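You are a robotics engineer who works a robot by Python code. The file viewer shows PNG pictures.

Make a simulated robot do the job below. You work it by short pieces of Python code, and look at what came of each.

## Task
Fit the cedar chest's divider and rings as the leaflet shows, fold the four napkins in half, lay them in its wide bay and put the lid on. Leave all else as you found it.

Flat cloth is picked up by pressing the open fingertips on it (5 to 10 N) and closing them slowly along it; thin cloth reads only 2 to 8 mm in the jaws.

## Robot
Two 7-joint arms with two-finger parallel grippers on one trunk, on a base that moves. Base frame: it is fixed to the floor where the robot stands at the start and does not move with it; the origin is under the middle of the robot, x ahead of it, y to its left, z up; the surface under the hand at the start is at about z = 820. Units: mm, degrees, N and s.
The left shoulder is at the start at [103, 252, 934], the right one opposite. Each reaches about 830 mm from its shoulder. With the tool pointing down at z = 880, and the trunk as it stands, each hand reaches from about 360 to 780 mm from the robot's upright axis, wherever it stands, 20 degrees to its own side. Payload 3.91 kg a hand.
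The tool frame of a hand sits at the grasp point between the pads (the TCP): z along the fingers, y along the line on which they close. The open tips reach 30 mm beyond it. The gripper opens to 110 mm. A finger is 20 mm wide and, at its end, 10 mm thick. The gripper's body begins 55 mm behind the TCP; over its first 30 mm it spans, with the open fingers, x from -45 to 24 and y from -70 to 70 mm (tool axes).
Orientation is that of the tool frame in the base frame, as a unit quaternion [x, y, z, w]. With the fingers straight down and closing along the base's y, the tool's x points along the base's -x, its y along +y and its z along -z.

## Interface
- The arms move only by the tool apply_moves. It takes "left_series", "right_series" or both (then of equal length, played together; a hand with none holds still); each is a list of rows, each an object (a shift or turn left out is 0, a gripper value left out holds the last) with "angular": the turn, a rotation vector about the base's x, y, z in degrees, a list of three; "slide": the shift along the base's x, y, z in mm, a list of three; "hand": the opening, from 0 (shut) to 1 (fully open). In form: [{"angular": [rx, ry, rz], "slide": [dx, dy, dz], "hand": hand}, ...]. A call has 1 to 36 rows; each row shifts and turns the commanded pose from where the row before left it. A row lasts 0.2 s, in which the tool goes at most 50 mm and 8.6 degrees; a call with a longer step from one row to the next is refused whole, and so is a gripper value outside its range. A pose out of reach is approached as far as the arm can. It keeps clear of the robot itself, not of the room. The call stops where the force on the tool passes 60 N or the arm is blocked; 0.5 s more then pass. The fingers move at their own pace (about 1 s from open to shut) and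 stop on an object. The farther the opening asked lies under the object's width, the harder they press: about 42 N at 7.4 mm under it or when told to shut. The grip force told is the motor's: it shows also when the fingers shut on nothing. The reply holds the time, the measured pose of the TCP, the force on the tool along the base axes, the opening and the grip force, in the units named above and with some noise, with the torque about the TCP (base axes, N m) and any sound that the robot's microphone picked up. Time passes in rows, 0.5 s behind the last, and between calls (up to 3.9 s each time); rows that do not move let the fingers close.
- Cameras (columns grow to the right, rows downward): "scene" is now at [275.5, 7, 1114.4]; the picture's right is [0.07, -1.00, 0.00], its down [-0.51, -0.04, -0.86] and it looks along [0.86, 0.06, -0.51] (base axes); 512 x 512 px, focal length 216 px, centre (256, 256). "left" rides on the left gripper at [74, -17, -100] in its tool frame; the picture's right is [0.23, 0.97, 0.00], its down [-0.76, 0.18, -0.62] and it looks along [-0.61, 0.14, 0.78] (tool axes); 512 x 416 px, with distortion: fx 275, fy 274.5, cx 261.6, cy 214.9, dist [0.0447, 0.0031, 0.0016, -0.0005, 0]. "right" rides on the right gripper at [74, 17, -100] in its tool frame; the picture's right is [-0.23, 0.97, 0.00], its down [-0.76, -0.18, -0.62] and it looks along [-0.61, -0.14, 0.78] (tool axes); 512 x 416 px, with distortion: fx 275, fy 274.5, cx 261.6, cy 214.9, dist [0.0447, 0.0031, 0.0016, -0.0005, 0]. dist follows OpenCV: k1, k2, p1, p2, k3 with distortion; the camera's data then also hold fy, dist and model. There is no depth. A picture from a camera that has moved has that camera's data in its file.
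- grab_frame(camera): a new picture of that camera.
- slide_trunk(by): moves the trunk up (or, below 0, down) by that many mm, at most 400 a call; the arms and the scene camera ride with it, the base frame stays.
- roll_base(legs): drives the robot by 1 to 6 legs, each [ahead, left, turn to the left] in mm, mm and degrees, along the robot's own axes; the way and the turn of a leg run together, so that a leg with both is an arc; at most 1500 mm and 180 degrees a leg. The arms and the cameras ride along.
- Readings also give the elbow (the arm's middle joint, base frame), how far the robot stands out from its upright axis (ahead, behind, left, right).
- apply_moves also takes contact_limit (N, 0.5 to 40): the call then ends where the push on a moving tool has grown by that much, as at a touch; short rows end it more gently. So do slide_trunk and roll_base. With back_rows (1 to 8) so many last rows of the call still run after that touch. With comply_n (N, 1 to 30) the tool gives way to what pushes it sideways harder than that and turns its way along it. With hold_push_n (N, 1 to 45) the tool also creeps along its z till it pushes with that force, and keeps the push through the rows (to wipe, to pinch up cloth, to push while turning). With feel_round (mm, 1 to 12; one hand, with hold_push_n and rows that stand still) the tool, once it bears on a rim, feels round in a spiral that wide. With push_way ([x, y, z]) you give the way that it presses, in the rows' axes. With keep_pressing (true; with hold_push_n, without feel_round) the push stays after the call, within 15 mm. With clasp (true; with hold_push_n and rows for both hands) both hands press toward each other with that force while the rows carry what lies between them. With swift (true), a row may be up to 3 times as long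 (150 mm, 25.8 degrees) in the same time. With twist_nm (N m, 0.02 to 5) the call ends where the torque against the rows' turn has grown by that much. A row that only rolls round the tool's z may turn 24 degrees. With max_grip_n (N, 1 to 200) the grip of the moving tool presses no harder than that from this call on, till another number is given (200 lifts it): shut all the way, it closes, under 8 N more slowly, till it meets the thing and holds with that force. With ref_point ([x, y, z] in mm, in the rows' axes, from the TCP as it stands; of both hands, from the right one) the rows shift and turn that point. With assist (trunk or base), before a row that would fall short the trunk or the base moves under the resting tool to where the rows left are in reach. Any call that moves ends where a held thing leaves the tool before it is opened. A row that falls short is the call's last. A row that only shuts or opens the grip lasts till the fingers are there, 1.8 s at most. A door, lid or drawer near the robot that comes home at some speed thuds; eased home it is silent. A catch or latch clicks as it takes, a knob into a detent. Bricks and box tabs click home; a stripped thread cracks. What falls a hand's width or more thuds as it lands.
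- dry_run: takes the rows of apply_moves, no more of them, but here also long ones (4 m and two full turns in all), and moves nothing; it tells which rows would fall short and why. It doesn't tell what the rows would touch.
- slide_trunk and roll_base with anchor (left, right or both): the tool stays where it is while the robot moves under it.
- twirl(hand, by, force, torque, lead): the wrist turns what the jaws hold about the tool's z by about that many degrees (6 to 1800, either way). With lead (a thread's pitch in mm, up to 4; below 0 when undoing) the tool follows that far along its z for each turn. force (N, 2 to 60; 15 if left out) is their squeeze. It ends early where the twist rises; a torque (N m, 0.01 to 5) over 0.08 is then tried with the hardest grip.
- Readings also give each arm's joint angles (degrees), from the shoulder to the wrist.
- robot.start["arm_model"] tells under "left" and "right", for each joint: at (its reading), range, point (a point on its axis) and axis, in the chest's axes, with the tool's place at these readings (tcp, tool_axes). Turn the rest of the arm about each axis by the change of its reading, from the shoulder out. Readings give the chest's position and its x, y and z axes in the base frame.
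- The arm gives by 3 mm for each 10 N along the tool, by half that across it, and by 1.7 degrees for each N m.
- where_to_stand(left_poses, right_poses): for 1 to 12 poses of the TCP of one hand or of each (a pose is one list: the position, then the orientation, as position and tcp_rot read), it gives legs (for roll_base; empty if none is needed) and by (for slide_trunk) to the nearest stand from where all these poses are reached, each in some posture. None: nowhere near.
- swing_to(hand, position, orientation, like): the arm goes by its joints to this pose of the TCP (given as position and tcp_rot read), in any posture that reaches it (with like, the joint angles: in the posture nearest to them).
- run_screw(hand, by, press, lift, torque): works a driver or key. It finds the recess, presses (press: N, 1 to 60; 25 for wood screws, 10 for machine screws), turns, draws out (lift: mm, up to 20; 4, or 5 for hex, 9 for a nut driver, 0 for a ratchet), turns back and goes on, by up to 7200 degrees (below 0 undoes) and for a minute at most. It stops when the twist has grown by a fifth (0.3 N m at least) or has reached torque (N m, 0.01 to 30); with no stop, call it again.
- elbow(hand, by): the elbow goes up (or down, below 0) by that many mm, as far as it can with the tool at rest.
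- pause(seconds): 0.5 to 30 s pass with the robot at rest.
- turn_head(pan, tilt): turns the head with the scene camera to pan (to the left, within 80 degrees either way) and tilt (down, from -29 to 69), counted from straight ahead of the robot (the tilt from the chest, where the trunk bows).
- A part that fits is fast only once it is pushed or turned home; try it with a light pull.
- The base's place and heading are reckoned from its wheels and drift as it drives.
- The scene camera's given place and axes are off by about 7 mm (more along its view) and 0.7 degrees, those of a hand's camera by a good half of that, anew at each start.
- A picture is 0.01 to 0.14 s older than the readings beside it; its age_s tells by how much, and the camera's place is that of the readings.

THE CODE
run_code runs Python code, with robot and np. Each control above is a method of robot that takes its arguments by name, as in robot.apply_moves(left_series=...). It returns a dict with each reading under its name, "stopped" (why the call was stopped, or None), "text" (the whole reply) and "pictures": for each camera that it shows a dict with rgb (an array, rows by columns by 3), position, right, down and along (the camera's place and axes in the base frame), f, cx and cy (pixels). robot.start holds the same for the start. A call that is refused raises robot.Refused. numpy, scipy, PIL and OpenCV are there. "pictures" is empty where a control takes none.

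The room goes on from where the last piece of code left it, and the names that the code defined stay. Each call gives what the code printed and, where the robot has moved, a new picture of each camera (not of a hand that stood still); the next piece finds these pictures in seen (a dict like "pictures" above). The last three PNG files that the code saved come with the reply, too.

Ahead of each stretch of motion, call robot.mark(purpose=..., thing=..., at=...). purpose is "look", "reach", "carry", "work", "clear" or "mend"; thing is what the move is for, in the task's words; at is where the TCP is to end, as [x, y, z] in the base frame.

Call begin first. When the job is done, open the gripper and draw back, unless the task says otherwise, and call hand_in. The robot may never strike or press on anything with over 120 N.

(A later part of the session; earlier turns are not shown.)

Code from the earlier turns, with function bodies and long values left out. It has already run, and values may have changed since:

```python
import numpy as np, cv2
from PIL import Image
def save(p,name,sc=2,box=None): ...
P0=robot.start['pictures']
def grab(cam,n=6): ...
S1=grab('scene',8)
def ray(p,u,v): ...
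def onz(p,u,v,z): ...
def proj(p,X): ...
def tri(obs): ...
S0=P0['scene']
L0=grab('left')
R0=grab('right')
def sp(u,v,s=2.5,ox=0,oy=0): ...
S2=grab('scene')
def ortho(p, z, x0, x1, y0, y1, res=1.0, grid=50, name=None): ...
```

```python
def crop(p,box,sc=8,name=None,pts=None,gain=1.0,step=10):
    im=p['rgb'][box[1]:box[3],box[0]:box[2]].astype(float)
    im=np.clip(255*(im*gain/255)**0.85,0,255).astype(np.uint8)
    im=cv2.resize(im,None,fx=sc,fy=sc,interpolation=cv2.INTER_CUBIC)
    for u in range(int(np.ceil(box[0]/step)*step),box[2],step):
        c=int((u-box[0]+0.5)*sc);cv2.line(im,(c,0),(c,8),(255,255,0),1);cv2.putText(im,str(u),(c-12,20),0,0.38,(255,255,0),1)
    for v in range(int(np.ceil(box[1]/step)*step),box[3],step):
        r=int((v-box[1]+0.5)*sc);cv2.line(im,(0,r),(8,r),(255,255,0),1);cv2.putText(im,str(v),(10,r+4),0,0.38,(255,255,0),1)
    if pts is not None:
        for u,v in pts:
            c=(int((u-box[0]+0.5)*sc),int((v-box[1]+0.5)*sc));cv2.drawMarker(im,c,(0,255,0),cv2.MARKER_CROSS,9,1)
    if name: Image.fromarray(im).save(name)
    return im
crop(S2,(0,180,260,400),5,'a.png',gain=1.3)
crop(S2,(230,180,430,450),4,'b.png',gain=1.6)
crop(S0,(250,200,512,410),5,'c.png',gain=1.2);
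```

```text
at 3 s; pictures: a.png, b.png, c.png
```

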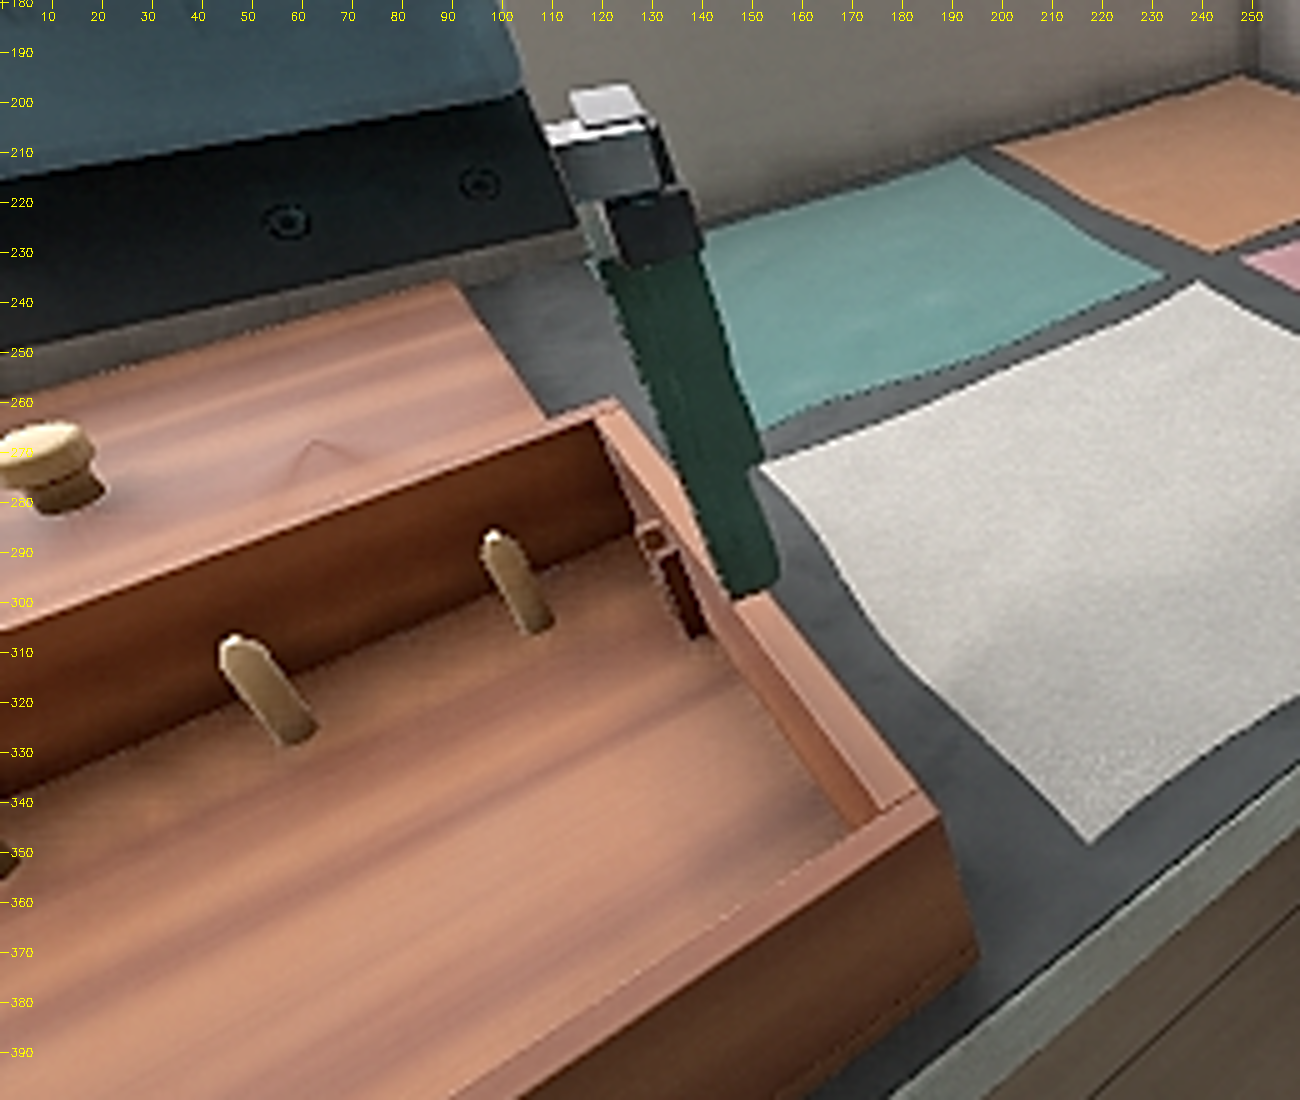

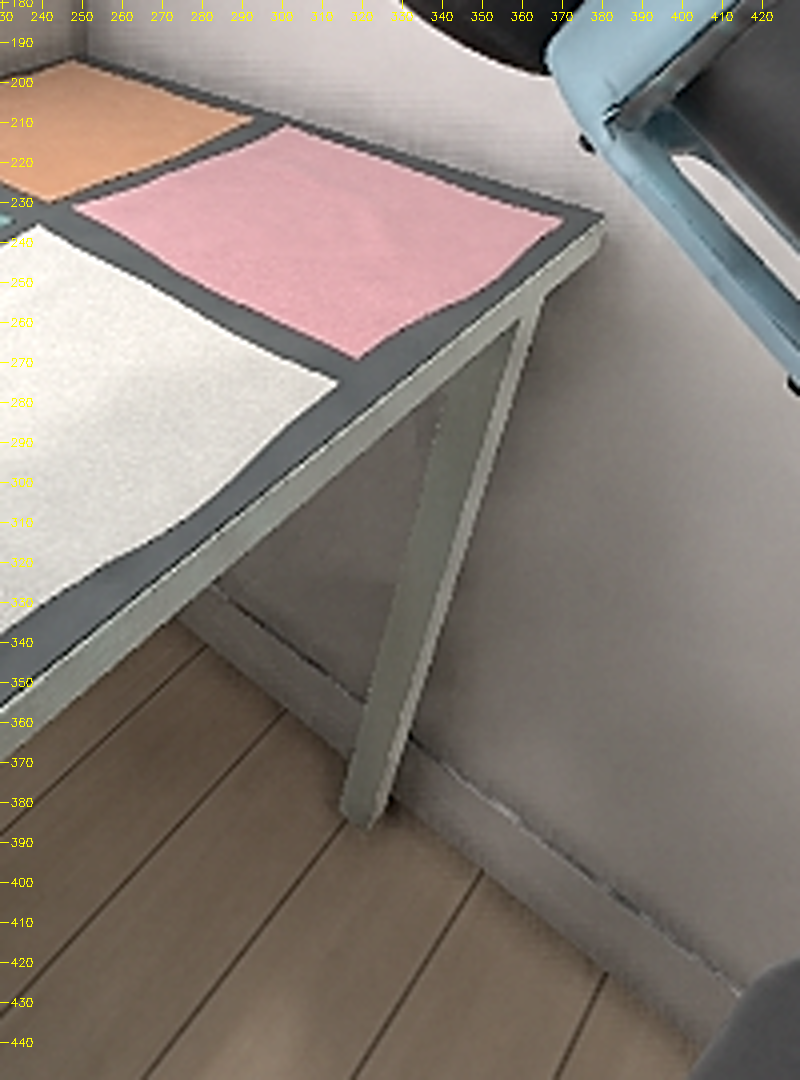

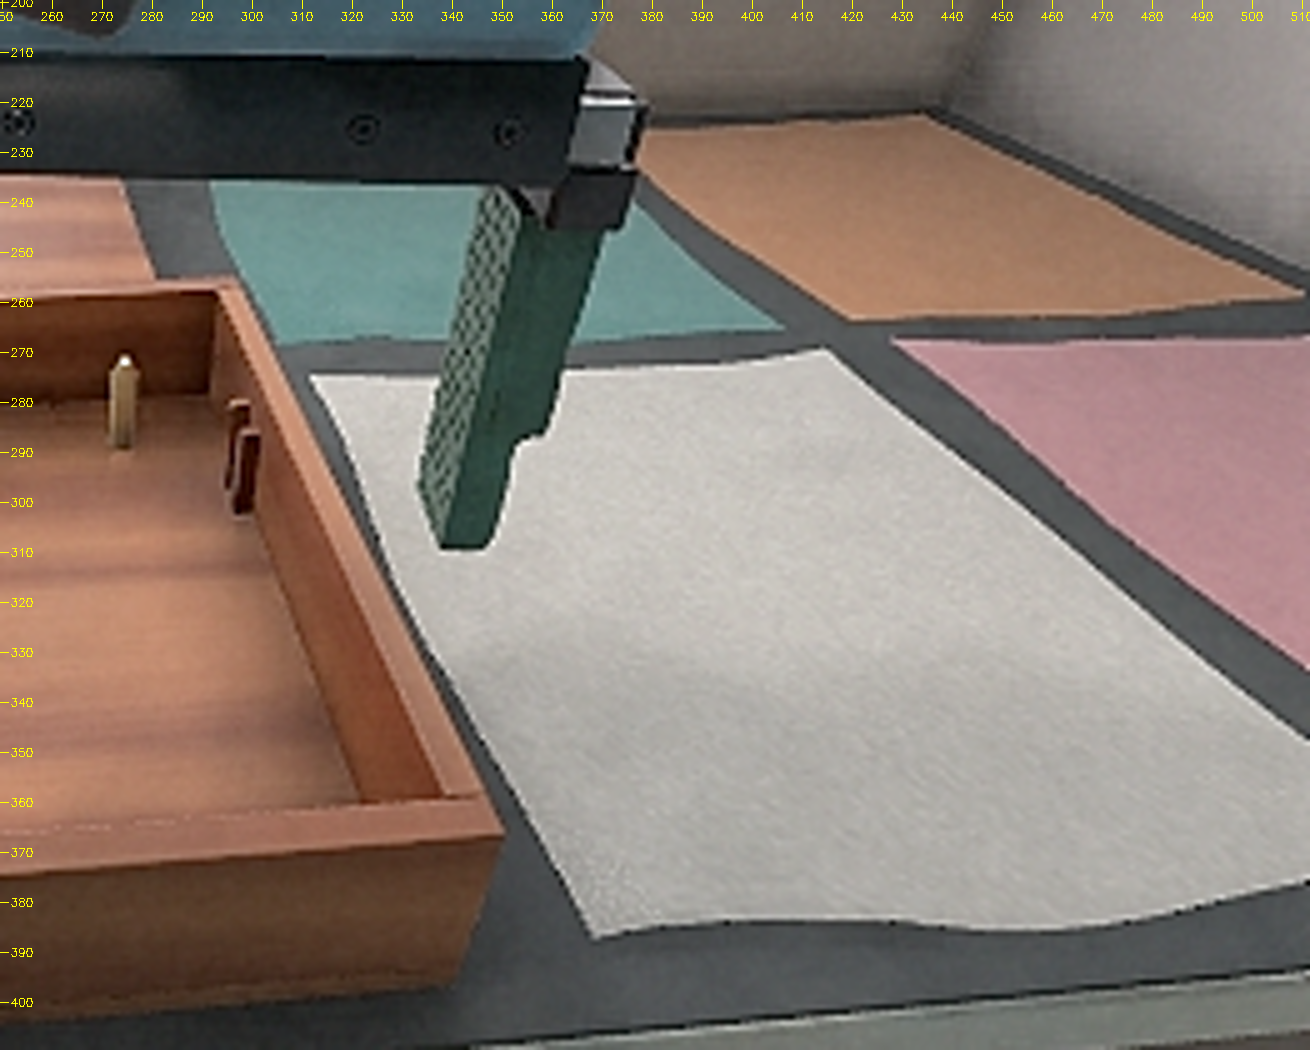

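```python
crop(S0,(15,205,235,430),5,'a.png',gain=1.2)
crop(S1,(150,230,470,410),4,'b.png',gain=1.2)
crop(L0,(0,0,340,290),4,'c.png',gain=1.2);
```

```text
at 3 s; pictures: a.png, b.png, c.png
```

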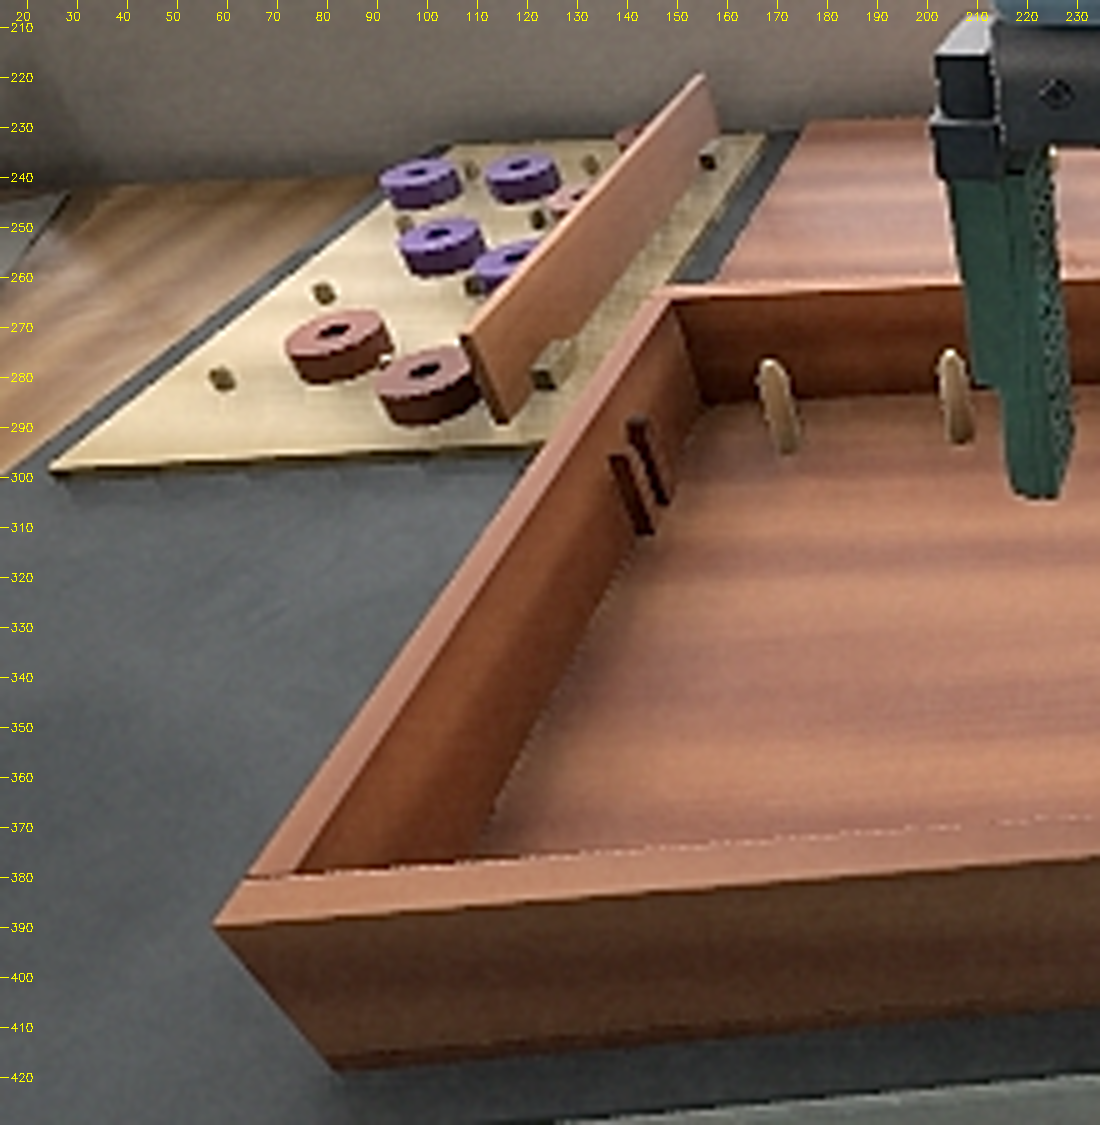

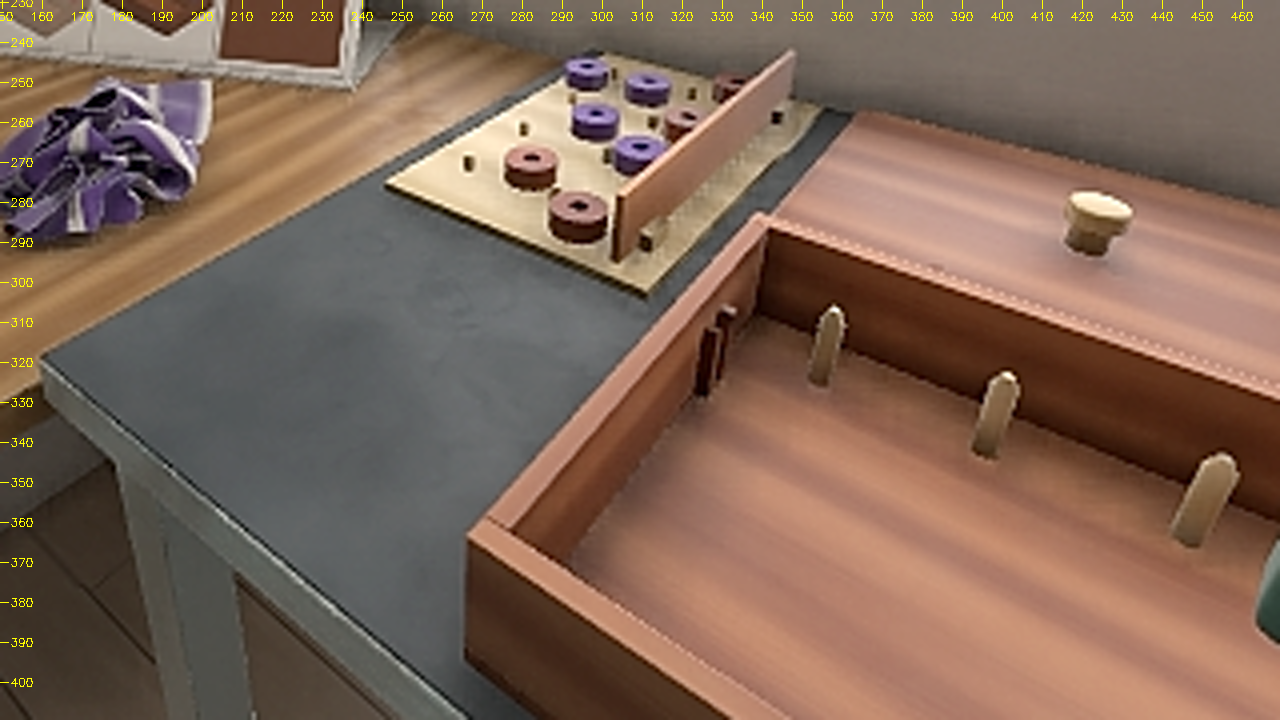

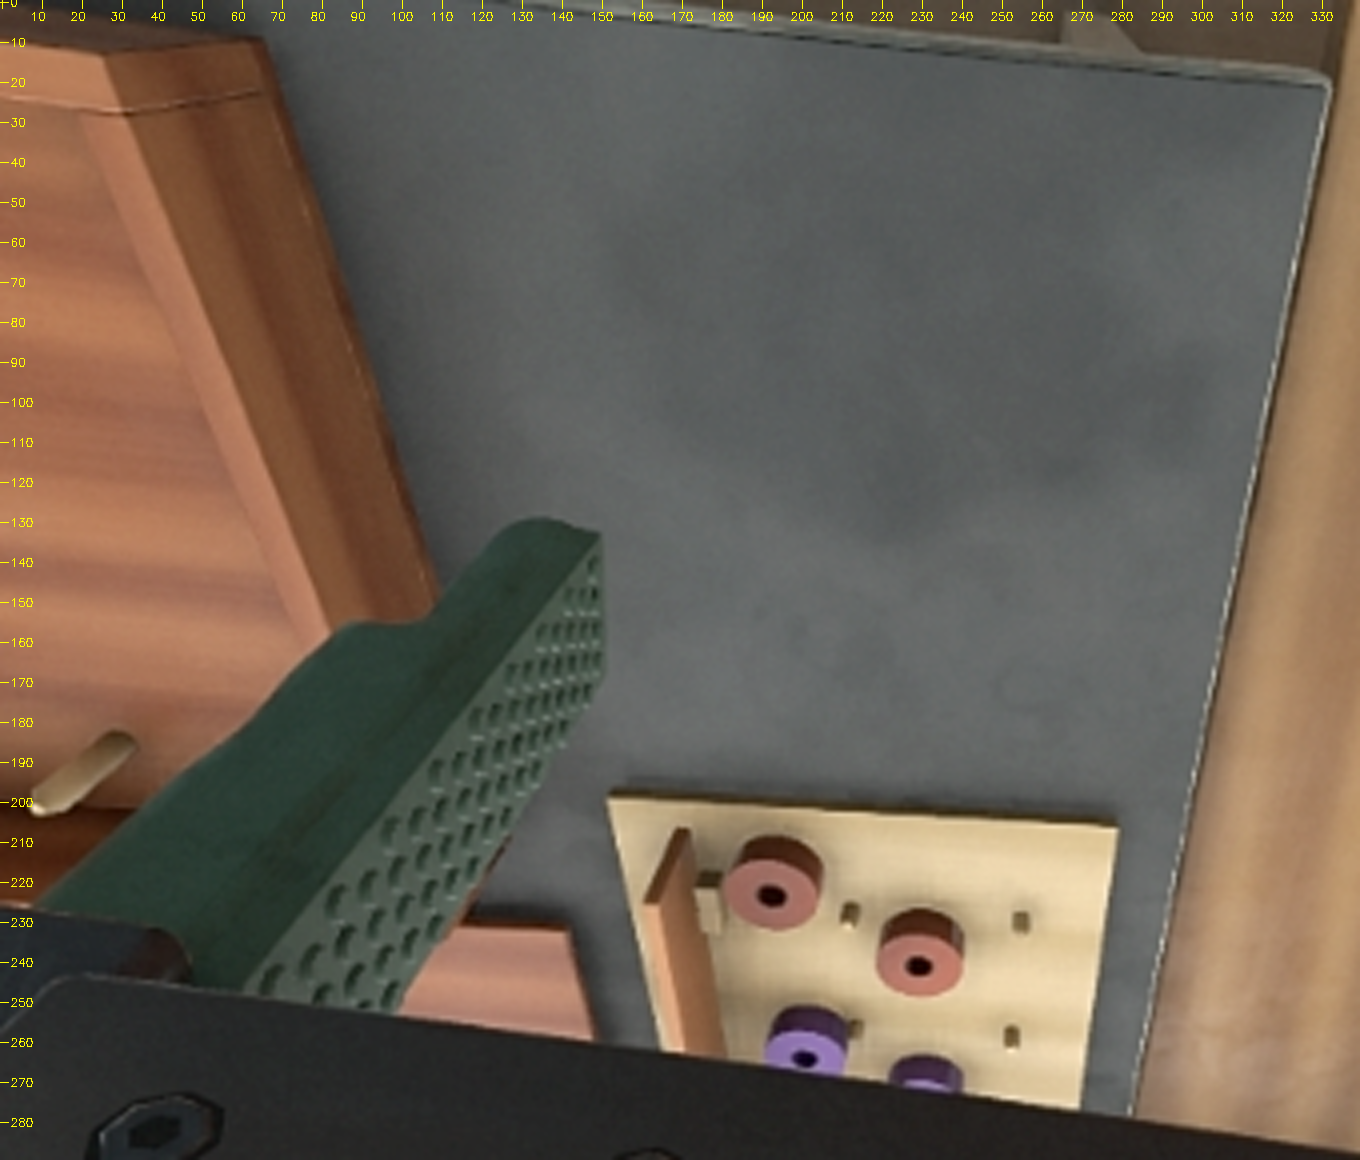

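```python
from scipy.optimize import least_squares
from scipy.spatial.transform import Rotation as Rot
VIEWS={'S0':(S0,'scene',0),'S1':(S1,'scene',0),'S2':(S2,'scene',0),'L0':(L0,'left',0),'R0':(R0,'right',0)}
OBS=[]
def add(view,box0,sc,d):
    for k,(X,Y) in d.items():
        OBS[:]=[o for o in OBS if not(o[0]==view and o[1]==k)]
        OBS.append((view,k,box0[0]+(X+0.5)/sc-0.5,box0[1]+(Y+0.5)/sc-0.5))
add('S2',(0,180),5,dict(wFL=(758,466),wFR=(1200,279),wNL=(1090,845),tNR=(1166,275),tFR=(964,155),oFL=(993,148),oNL=(1213,252),pFL=(1240,258),oFR=(1242,75),cFR=(615,397),cNR=(941,814),cNRb=(981,962),cFRi=(594,418),cNRi=(881,812),peg4=(493,533),peg3=(234,638),lidFR=(454,279),sc3=(288,222),sc4=(479,184),knob=(45,438)))
add('S2',(230,180),4,dict(wNR=(339,383),pNL=(359,359),pNR=(564,218),pFR=(287,126),oNR=(254,119),tabNR=(604,215)))
add('S0',(250,200),5,dict(wFL=(309,374),wFR=(826,348),wNL=(594,939),tNR=(787,327),oNL=(849,320),pFL=(890,340),oFR=(926,114),oNR=(1306,293),cFR=(235,279),cNR=(504,832),cNRb=(455,985),cFRi=(217,292),cNRi=(443,798),peg4=(124,358),sc3=(363,129),sc4=(509,132),sc2=(18,121)))
add('S0',(15,205),5,dict(cNL=(212,926),cNLb=(335,1075),cNLi=(294,874),cFL=(660,287),cFLi=(675,300),peg1=(770,363),peg2=(950,353),bNL=(48,467),bFR=(768,134),lidFL=(806,121),r1=(425,370),r2=(335,331),r3=(518,257),r4=(439,235),r5=(521,166),r6=(418,171),divN=(467,336),divF=(700,75),sc1=(1055,93)))
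add('S1',(150,230),4,dict(cNL=(468,535),cNLb=(466,660),cNLi=(510,528),cFL=(760,212),cFLi=(769,227),peg1=(835,308),peg2=(1008,374),peg3=(1223,456),bNL=(385,182),bNR=(646,289),bFR=(825,105),lidFL=(860,112),r1=(579,206),r2=(531,157),r3=(640,146),r4=(596,113),r5=(648,81),r6=(587,66),divN=(620,197),divF=(792,51),knob=(1101,204),tabNL=(42,357)))
add('L0',(0,0),4,dict(cNL=(104,58),cNLb=(262,38),cNLi=(78,113),peg1=(36,808),bNL=(1118,827),bNR=(609,798),r1=(771,895),r2=(918,965),r3=(805,1058),divN=(652,903),lidNL=(569,931),tabNL=(1328,87)))
add('R0',(0,0),2.5,dict(wNL=(342,298),cNR=(365,298),cNRb=(416,240),cNRi=(413,318),sc4=(117,781),sc3=(310,750),sc2=(830,672),sc1=(1085,637),peg1=(1238,530)))
GROUPS={'table':['wFL','wFR','wNL','wNR','tNR','tFR','oFL','oNL','oFR','oNR','pFL','pNL','pNR','pFR','cNRb','cNLb','tabNR','tabNL'],
 'rim':['cFR','cNR','cFRi','cNRi','cNL','cNLi','cFL','cFLi'],'peg':['peg1','peg2','peg3','peg4'],'ring':['r%d'%i for i in range(1,9)],'board':['bNL','bNR','bFR'],'div':['divN','divF'],'lid':['lidFR','lidFL','lidNL']}
def fix(p,e,st=None,pv=None):
    q=dict(p);R=np.stack([p['right'],p['down'],p['along']],1)
    pos=np.array(p['position'])+R@e[:3];R=R@Rot.from_rotvec(np.radians(e[3:6])).as_matrix()
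    if pv is not None:
        pos=pos+pv[:3];R=Rot.from_rotvec(np.radians(pv[3:6])).as_matrix()@R
    if st is not None:
        Rz=Rot.from_euler('z',st[2],degrees=True).as_matrix();c=np.array([500,100,0.])
        pos=Rz@(pos-c)+c+[st[0],st[1],0];R=Rz@R
    q['position']=pos;q['right'],q['down'],q['along']=R.T;return q
def bundle(verbose=True,ztab=820):
    global ERR,PT,ZG
    names=sorted({o[1] for o in OBS});g={n:k for k,v in GROUPS.items() for n in v}
    names=[n for n in names if n in g or sum(o[1]==n for o in OBS)>1]
    gs=list(GROUPS);z0=dict(table=820,rim=880,peg=862,ring=840,board=823,div=868,lid=830)
    X0=[]
    for n in names:
        ob=[(VIEWS[o[0]][0],o[2],o[3]) for o in OBS if o[1]==n]
        X0.append(onz(*ob[0],z0[g[n]]) if n in g else tri(ob)[0])
    cams=['scene','left','right']
    x0=np.r_[np.zeros(18),[z0[k] for k in gs],np.ravel(X0)]
    sig=np.r_[5,5,9,.5,.5,.5,3,3,4,.3,.3,.3,3,3,4,.3,.3,.3]
    def f(x,det=False):
        P=dict(zip(names,x[18+len(gs):].reshape(-1,3)));zg=dict(zip(gs,x[18:18+len(gs)]));res=[];out=[]
        for vn,(p,cam,st) in VIEWS.items():
            q=fix(p,x[6*cams.index(cam):][:6]);oo=[o for o in OBS if o[0]==vn and o[1] in P]
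            if not oo: continue
            d=proj(q,[P[o[1]] for o in oo])-np.array([o[2:] for o in oo]);res.append(d.ravel()/0.5);out+=[(vn,o[1],dd) for o,dd in zip(oo,d)]
        res.append(x[:18]/sig);res.append([(P[n][2]-zg[g[n]])/0.5 for n in names if n in g]);res.append([(zg['table']-ztab)/5])
        if det: return P,zg,out
        return np.concatenate(res)
    s=least_squares(f,x0,loss='soft_l1')
    PT,ZG,out=f(s.x,True);ERR={c:s.x[6*i:6*i+6] for i,c in enumerate(cams)}
    print(ERR,ZG);print('rms',np.sqrt(np.mean([d**2 for _,_,d in out])),[(a,b,d) for a,b,d in out if np.abs(d).max()>1.0])
    if verbose:
        for n in names: print(n,PT[n])
bundle()
```

```text
{'scene': array([ 5.99, -1.58, 12.9 ,  0.39, -0.28,  0.34]), 'left': array([-2.98,  0.96,  3.5 , -0.88, -0.01,  0.36]), 'right': array([ 4.43,  2.3 , -3.77,  0.13,  0.11, -0.21])} {'table': np.float64(819.0527398937339), 'rim': np.float64(880.38167918334), 'peg': np.float64(877.0716093315073), 'ring': np.float64(841.9974322603236), 'board': np.float64(825.1035764987245), 'div': np.float64(870.3189823492869), 'lid': np.float64(836.8036517507896)}
rms 2.9865636224986374 [('S0', 'peg4', array([1.22, 0.14])), ('S0', 'peg2', array([-1.19, -0.03])), ('S1', 'peg1', array([2.19, 0.64])), ('S1', 'peg3', array([2.69, 0.01])), ('S1', 'tabNL', array([-1.2 , -0.56])), ('S2', 'peg3', array([-2.87,  0.05])), ('L0', 'peg1', array([42.89, -0.22]))]
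bFR [923.21 340.75 825.12]
bNL [581.81 487.32 825.04]
bNR [611.18 293.58 825.16]
cFL [644.31 252.66 880.4 ]
cFLi [634.95 242.01 880.35]
cFR [689.95 -53.67 880.37]
cFRi [678.64 -45.26 880.37]
cNL [395.61 216.75 880.23]
cNLb [394.97 216.08 819.03]
cNLi [407.13 208.79 880.34]
cNR [441.91 -90.99 880.56]
cNRb [441.37 -91.51 819.1 ]
cNRi [450.46 -79.72 880.44]
divF [906.36 367.69 870.34]
divN [618.83 321.34 870.3 ]
knob [845.63 142.3  852.72]
lidFL [910.91 308.24 836.8 ]
lidFR [958.17   3.88 836.8 ]
lidNL [673.84 280.52 836.8 ]
oFL [1022.3  -331.44  819.05]
oFR [1065.03 -583.68  819.07]
oNL [ 773.76 -370.32  819.05]
oNR [ 813.95 -617.81  819.06]
pFL [ 756.36 -379.38  819.07]
pFR [ 781.7  -627.44  819.05]
pNL [ 502.46 -403.94  819.05]
pNR [ 533.17 -657.55  819.05]
peg1 [599.62 187.7  878.12]
peg2 [610.13 125.6  876.98]
peg3 [622.38  58.46 876.73]
peg4 [631.11  -8.83 876.99]
r1 [631.79 359.11 842.07]
r2 [657.74 421.16 842.  ]
r3 [726.4  380.91 841.95]
r4 [746.68 436.12 842.  ]
r5 [828.96 445.8  841.98]
r6 [818.65 501.25 841.99]
sc1 [ 439.39   36.43 1048.93]
sc2 [ 439.33   15.53 1048.93]
sc3 [ 439.35  -35.36 1048.78]
sc4 [ 439.1   -56.05 1048.9 ]
tFR [1021.18 -308.44  819.05]
tNR [ 764.12 -334.59  819.09]
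tabNL [341.23 477.23 818.89]
tabNR [ 518.98 -685.41  819.05]
wFL [708.82 -94.13 819.06]
wFR [ 747.24 -345.09  819.05]
wNL [ 455.25 -129.93  819.07]
wNR [ 493.95 -378.39  819.05]
at 3 s; pictures: none, as the robot has not moved
```

```python
OBS[:]=[o for o in OBS if not(o[0]=='R0' and o[1]=='peg1')]
bundle()
def V(n): return fix(VIEWS[n][0],ERR[VIEWS[n][1]])
for k in ['peg1','peg2','peg3','peg4']: print(k,proj(V('R0'),PT[k])*2.5, proj(V('R0'),PT[k]*[1,1,0]+[0,0,828])*2.5)
```

```text
{'scene': array([ 5.6 , -1.86, 12.88,  0.36, -0.48,  0.23]), 'left': array([-2.32,  0.54,  3.41, -0.78,  0.04,  0.3 ]), 'right': array([ 5.57,  2.41, -3.91,  0.02,  0.06, -0.02])} {'table': np.float64(819.3128015037827), 'rim': np.float64(880.599375381495), 'peg': np.float64(877.1603372537435), 'ring': np.float64(842.7984847929955), 'board': np.float64(825.9732325165053), 'div': np.float64(870.8864563040341), 'lid': np.float64(837.3051544277829)}
rms 3.0029612188042205 [('S0', 'peg4', array([1.2 , 0.11])), ('S0', 'peg2', array([-1.14, -0.07])), ('S1', 'peg1', array([2.1 , 0.96])), ('S1', 'peg3', array([2.58, 0.01])), ('S2', 'peg3', array([-2.77,  0.05])), ('L0', 'peg1', array([42.94, -0.34]))]
bFR [919.95 342.75 825.99]
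bNL [579.2  487.69 825.92]
bNR [609.07 294.73 826.01]
cFL [643.13 254.35 880.62]
cFLi [633.82 243.67 880.57]
cFR [689.97 -51.61 880.59]
cFRi [678.64 -43.25 880.59]
cNL [394.71 217.53 880.47]
cNLb [394.   216.8  819.32]
cNLi [406.24 209.6  880.57]
cNR [442.28 -89.9  880.75]
cNRb [441.75 -90.4  819.34]
cNRi [450.86 -78.63 880.64]
divF [903.47 369.78 870.9 ]
divN [616.79 322.43 870.87]
knob [844.39 144.76 853.22]
lidFL [908.6  310.62 837.31]
lidFR [957.17   6.93 837.31]
lidNL [671.63 281.8  837.31]
oFL [1022.77 -327.72  819.31]
oFR [1066.12 -579.25  819.33]
oNL [ 774.73 -367.59  819.31]
oNR [ 815.75 -614.54  819.32]
pFL [ 757.39 -376.72  819.33]
pFR [ 783.44 -624.16  819.31]
pNL [ 503.87 -402.31  819.31]
pNR [ 535.44 -655.29  819.31]
peg1 [598.08 189.   878.17]
peg2 [609.74 127.24 877.07]
peg3 [622.29  60.22 876.81]
peg4 [631.22  -7.01 877.08]
r1 [629.44 360.06 842.86]
r2 [655.01 421.91 842.81]
r3 [723.42 381.94 842.76]
r4 [743.64 437.2  842.8 ]
r5 [825.59 447.14 842.78]
r6 [815.08 502.38 842.79]
sc1 [ 440.53   37.78 1048.66]
sc2 [ 440.3    16.58 1048.73]
sc3 [ 439.56  -34.39 1049.  ]
sc4 [ 439.23  -55.05 1049.13]
tFR [1021.58 -304.76  819.31]
tNR [ 764.98 -331.95  819.35]
tabNL [339.95 477.51 819.14]
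tabNR [ 521.37 -683.15  819.31]
wFL [708.91 -91.95 819.33]
wFR [ 748.17 -342.51  819.32]
wNL [ 455.64 -128.75  819.34]
wNR [ 495.28 -376.83  819.31]
peg1 [[1240.03  521.56]] [[1161.28  451.34]]
peg2 [[1054.95  569.93]] [[1005.97  499.58]]
peg3 [[884.99 616.83]] [[858.65 545.6 ]]
peg4 [[735.1  654.32]] [[726.24 581.87]]
at 3 s; pictures: none, as the robot has not moved
```

```python
OBS[:]=[o for o in OBS if not(o[0]=='L0' and o[1]=='peg1')]
add('L0',(0,0),4,dict(peg2=(36,808)));add('R0',(0,0),2.5,dict(peg1=(1238,530)))
bundle(False)
d=PT['tabNR']-PT['tabNL'];TH=np.degrees(np.arctan2(d[0],-d[1]));print('table angle',TH)
def T(X,th=None):
    th=np.radians(TH if th is None else th);X=np.array(X,float);return np.array([X[0]*np.cos(th)+X[1]*np.sin(th),-X[0]*np.sin(th)+X[1]*np.cos(th),*X[2:]])
for n in PT: print(n,PT[n],T(PT[n]))
c2=lambda X,Y:(230+(X+.5)/4-.5,180+(Y+.5)/4-.5)
print('skirting',[T(onz(V('S2'),*c2(*q),0)) for q in [(207,645),(285,710),(483,870),(607,972)]])
print('leg R',[T(onz(V('S2'),*c2(*q),0)) for q in [(340,815),(366,832),(388,808)]])
print('leg L',[T(onz(V('S1'),*sp(*q),0)) for q in [(528,1245),(543,1260),(562,1245)]])
print('plinth L',[T(onz(V('S1'),*sp(*q),0)) for q in [(140,1072),(440,865)]])
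for z in (200,300,400): print('wheel',z,[onz(V('S2'),*sp(*q),z) for q in [(1085,1045),(1000,1140),(1279,1100)]],[onz(V('S1'),*sp(*q),z) for q in [(345,1133),(385,1175),(150,1195)]])
```

```text
{'scene': array([ 5.81, -1.35, 13.07,  0.41, -0.45,  0.26]), 'left': array([-1.52,  0.19,  2.92, -0.85, -0.11,  0.16]), 'right': array([ 5.25,  2.05, -3.69, -0.  ,  0.04, -0.02])} {'table': np.float64(819.6372292084413), 'rim': np.float64(880.7310819180408), 'peg': np.float64(868.0468819721503), 'ring': np.float64(842.7672896473317), 'board': np.float64(825.9984941329125), 'div': np.float64(870.9251944922844), 'lid': np.float64(836.7365175438001)}
rms 0.20569960360069775 [('S1', 'tabNL', array([-1.13, -0.63]))]
table angle 8.860900430473022
bFR [920.42 342.34 826.01] [962.17 196.48 826.01]
bNL [579.57 487.34 825.91] [647.72 392.25 825.91]
bNR [609.6  294.22 826.07] [647.64 196.81 826.07]
cFL [643.01 253.79 880.74] [674.43 151.71 880.74]
cFLi [633.69 243.13 880.69] [663.57 142.61 880.69]
cFR [689.45 -52.05 880.72] [ 673.21 -157.63  880.72]
cFRi [678.13 -43.69 880.71] [ 663.3  -147.63  880.71]
cNL [394.75 216.86 880.65] [423.44 153.47 880.65]
cNLb [394.09 216.14 819.7 ] [422.68 152.85 819.7 ]
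cNLi [406.27 208.94 880.77] [433.6  143.86 880.77]
cNR [442.   -90.04 880.83] [ 422.85 -157.05  880.83]
cNRb [441.48 -90.48 819.65] [ 422.27 -157.4   819.65]
cNRi [450.56 -78.79 880.73] [ 433.04 -147.25  880.73]
divF [903.92 369.36 870.94] [950.03 225.72 870.94]
divN [617.27 322.05 870.91] [659.51 223.13 870.91]
knob [845.54 144.54 852.63] [857.71  12.58 852.63]
lidFL [910.32 310.76 836.74] [947.32 166.83 836.74]
lidFR [958.73   6.43 836.74] [ 948.27 -141.32  836.74]
lidNL [673.43 280.86 836.74] [708.65 173.77 836.74]
oFL [1022.31 -328.32  819.64] [ 959.54 -481.87  819.64]
oFR [1065.51 -579.61  819.65] [ 963.52 -736.82  819.65]
oNL [ 773.97 -367.58  819.63] [ 708.11 -482.41  819.63]
oNR [ 814.8  -614.2   819.64] [ 710.47 -732.38  819.64]
pFL [ 756.62 -376.65  819.65] [ 689.57 -488.7   819.65]
pFR [ 782.78 -624.36  819.64] [ 677.26 -737.48  819.64]
pNL [ 503.25 -402.1   819.64] [ 435.31 -474.82  819.64]
pNR [ 534.74 -654.93  819.64] [ 427.47 -729.48  819.64]
peg1 [611.6  196.84 868.03] [634.62 100.28 868.03]
peg2 [621.31 128.98 868.25] [633.76  31.74 868.25]
peg3 [633.4   61.45 867.89] [635.31 -36.85 867.89]
peg4 [644.79  -5.7  868.02] [ 636.22 -104.96  868.02]
r1 [629.96 359.71 842.84] [677.85 258.38 842.84]
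r2 [655.58 421.66 842.76] [712.71 315.64 842.76]
r3 [724.22 381.68 842.73] [774.37 265.56 842.73]
r4 [744.13 436.87 842.77] [802.54 317.03 842.77]
r5 [826.22 446.85 842.75] [885.2  314.25 842.75]
r6 [815.77 502.13 842.76] [883.38 370.48 842.76]
sc1 [ 440.15   37.38 1048.42] [ 440.65  -30.86 1048.42]
sc2 [ 439.94   16.26 1048.48] [ 437.19  -51.7  1048.48]
sc3 [ 439.32  -34.65 1048.66] [ 428.74 -101.91 1048.66]
sc4 [ 438.98  -55.3  1048.79] [ 425.22 -122.26 1048.79]
tFR [1021.11 -305.36  819.64] [ 961.89 -459.    819.64]
tNR [ 764.23 -331.95  819.67] [ 703.98 -445.71  819.67]
tabNL [339.88 476.95 819.47] [409.29 418.91 819.47]
tabNR [ 520.67 -682.74  819.64] [ 409.29 -754.79  819.64]
wFL [708.28 -92.33 819.64] [ 685.6  -200.33  819.64]
wFR [ 747.41 -342.49  819.63] [ 685.73 -453.53  819.63]
wNL [ 455.33 -128.82  819.64] [ 430.05 -197.42  819.64]
wNR [ 494.68 -376.63  819.64] [ 430.76 -448.34  819.64]
skirting [array([ 732.32, -760.11,    0.  ]), array([ 591.3 , -758.97,    0.  ]), array([ 309.9 , -761.78,    0.  ]), array([ 171.05, -761.47,    0.  ])]
leg R [array([ 460.81, -694.52,    0.  ]), array([ 427.74, -700.18,    0.  ]), array([ 424.38, -744.5 ,    0.  ])]
leg L [array([425.74, 392.6 ,   0.  ]), array([429.62, 364.42,   0.  ]), array([457.03, 354.51,   0.  ])]
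plinth L [array([ 118.49, 1113.95,    0.  ]), array([ 731.42, 1116.44,    0.  ])]
wheel 200 [array([ 183.78, -773.06,  200.  ]), array([ 201.3 , -568.51,  200.  ]), array([  10.84, -911.75,  200.  ])] [array([210.09, 647.97, 200.  ]), array([236.21, 565.88, 200.  ]), array([  6.55, 745.1 , 200.  ])]
wheel 300 [array([ 192.57, -694.93,  300.  ]), array([ 208.15, -513.  ,  300.  ]), array([  38.75, -818.28,  300.  ])] [array([215.26, 586.15, 300.  ]), array([238.54, 512.99, 300.  ]), array([ 33.85, 672.72, 300.  ])]
wheel 400 [array([ 201.36, -616.8 ,  400.  ]), array([ 215.  , -457.49,  400.  ]), array([  66.67, -724.81,  400.  ])] [array([220.43, 524.33, 400.  ]), array([240.87, 460.09, 400.  ]), array([ 61.15, 600.34, 400.  ])]
at 3 s; pictures: none, as the robot has not moved
```

```python
robot.mark(purpose="look",thing="floor before the table",at=[462.5,-10.6,985.2])
r=robot.turn_head(pan=0,tilt=69)
S3=grab('scene')
print({k:v for k,v in S3.items() if k!='rgb'})
crop(S3,(0,0,512,512),2,'a.png',gain=1.4,step=50);
```

```text
{'position': array([ 244.1,   -5.8, 1065.7]), 'right': array([-0.09, -1.  ,  0.  ]), 'down': array([-0.89,  0.08, -0.44]), 'along': array([ 0.44, -0.04, -0.9 ]), 'f': 215.8, 'cx': 256.0, 'cy': 256.0, 'age_s': 0.035}
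at 5 s; pictures: scene, a.png
```

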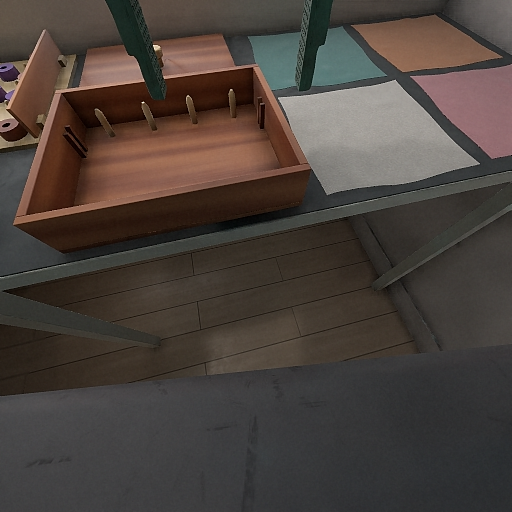

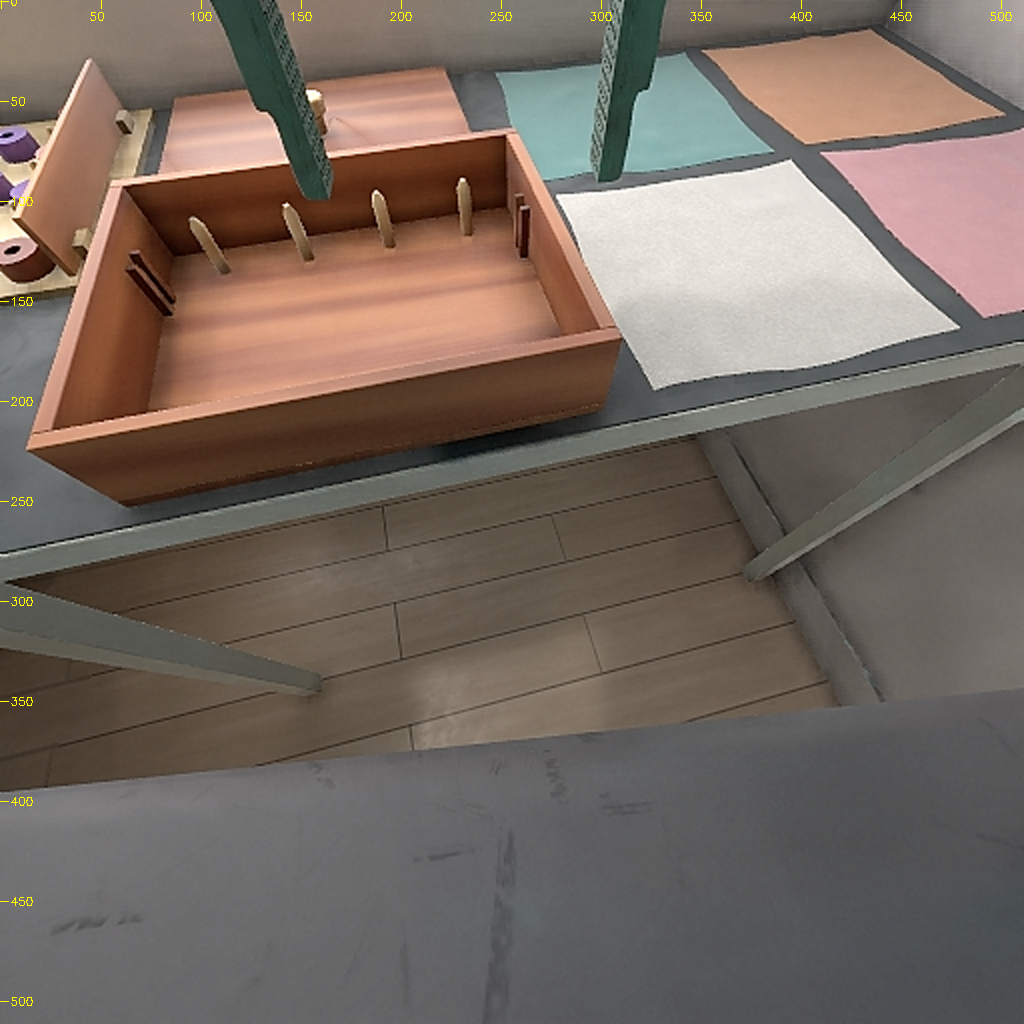

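```python
VIEWS['S3']=(S3,'scene',0)
add('S3',(0,0),2,dict(cNL=(27,448),cNLb=(127,506),cFL=(111,182),cFR=(515,129),cNR=(622,338),cNRb=(601,409),wNL=(654,390),wNR=(960,327),wFR=(791,160),wFL=(556,194),tFL=(496,72),tFR=(686,53),tNR=(775,151),oFL=(701,50),oFR=(873,29),oNR=(1007,114),oNL=(806,143),pFL=(820,153),pNL=(983,317),peg1=(193,217),peg2=(286,204),peg3=(377,191),peg4=(463,178),lidFL=(175,99),lidFR=(444,68),divF=(90,60),divN=(18,218)))
GROUPS['table'].append('tFL')
bundle(False)
def B(X,th=None): return T(X,-(TH if th is None else th))
RD=np.diag([-1.,1,-1])
def Rt(yaw=0,tilt=0,roll=0):
    # yaw in the table frame; tilt: fingers point away from the camera side
    return Rot.from_euler('z',TH+yaw,degrees=True)*Rot.from_euler('y',-tilt,degrees=True)*Rot.from_euler('x',roll,degrees=True)*Rot.from_matrix(RD)
def pose(Xt,R): return [float(v) for v in np.r_[B(Xt),R.as_quat()]]
for poses in ([pose([805,224,875],Rt()),pose([603,0,880],Rt(-90)),pose([885,370,860],Rt()),pose([925,260,860],Rt()),pose([635,-105,860],Rt())],
              [pose([805,224,875],Rt(0,15)),pose([885,370,860],Rt(0,15)),pose([925,260,860],Rt(0,15)),pose([635,-105,860],Rt(0,15))]):
    print(robot.where_to_stand(left_poses=poses)['text'])
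crop(S3,(50,100,130,170),12,'a.png',gain=1.6)
crop(S3,(215,70,285,140),12,'b.png',gain=1.6)
crop(R0,(225,205,305,265),12,'c.png',gain=1.8);
```

```text
{'scene': array([ 5.68, -0.36, 13.56,  0.45, -0.34,  0.29]), 'left': array([-1.75, -0.  ,  3.81, -0.9 , -0.13,  0.2 ]), 'right': array([ 5.16,  1.39, -2.86, -0.05, -0.03,  0.06])} {'table': np.float64(818.866464084083), 'rim': np.float64(879.6213601082208), 'peg': np.float64(867.1432802150929), 'ring': np.float64(841.5868626577349), 'board': np.float64(824.8017003521949), 'div': np.float64(870.1034260229445), 'lid': np.float64(828.4456169555996)}
rms 0.24564259146583425 [('S1', 'tabNL', array([-1.21, -0.65])), ('S3', 'cNRb', array([1.09, 0.28]))]
legs: [[225.0, 150.0, 0.0], [0.0, 0.0, -15.0]]
by: 100.0
legs: [[225.0, 75.0, 0.0]]
by: 100.0
at 5 s; pictures: scene, a.png, b.png, c.png
```

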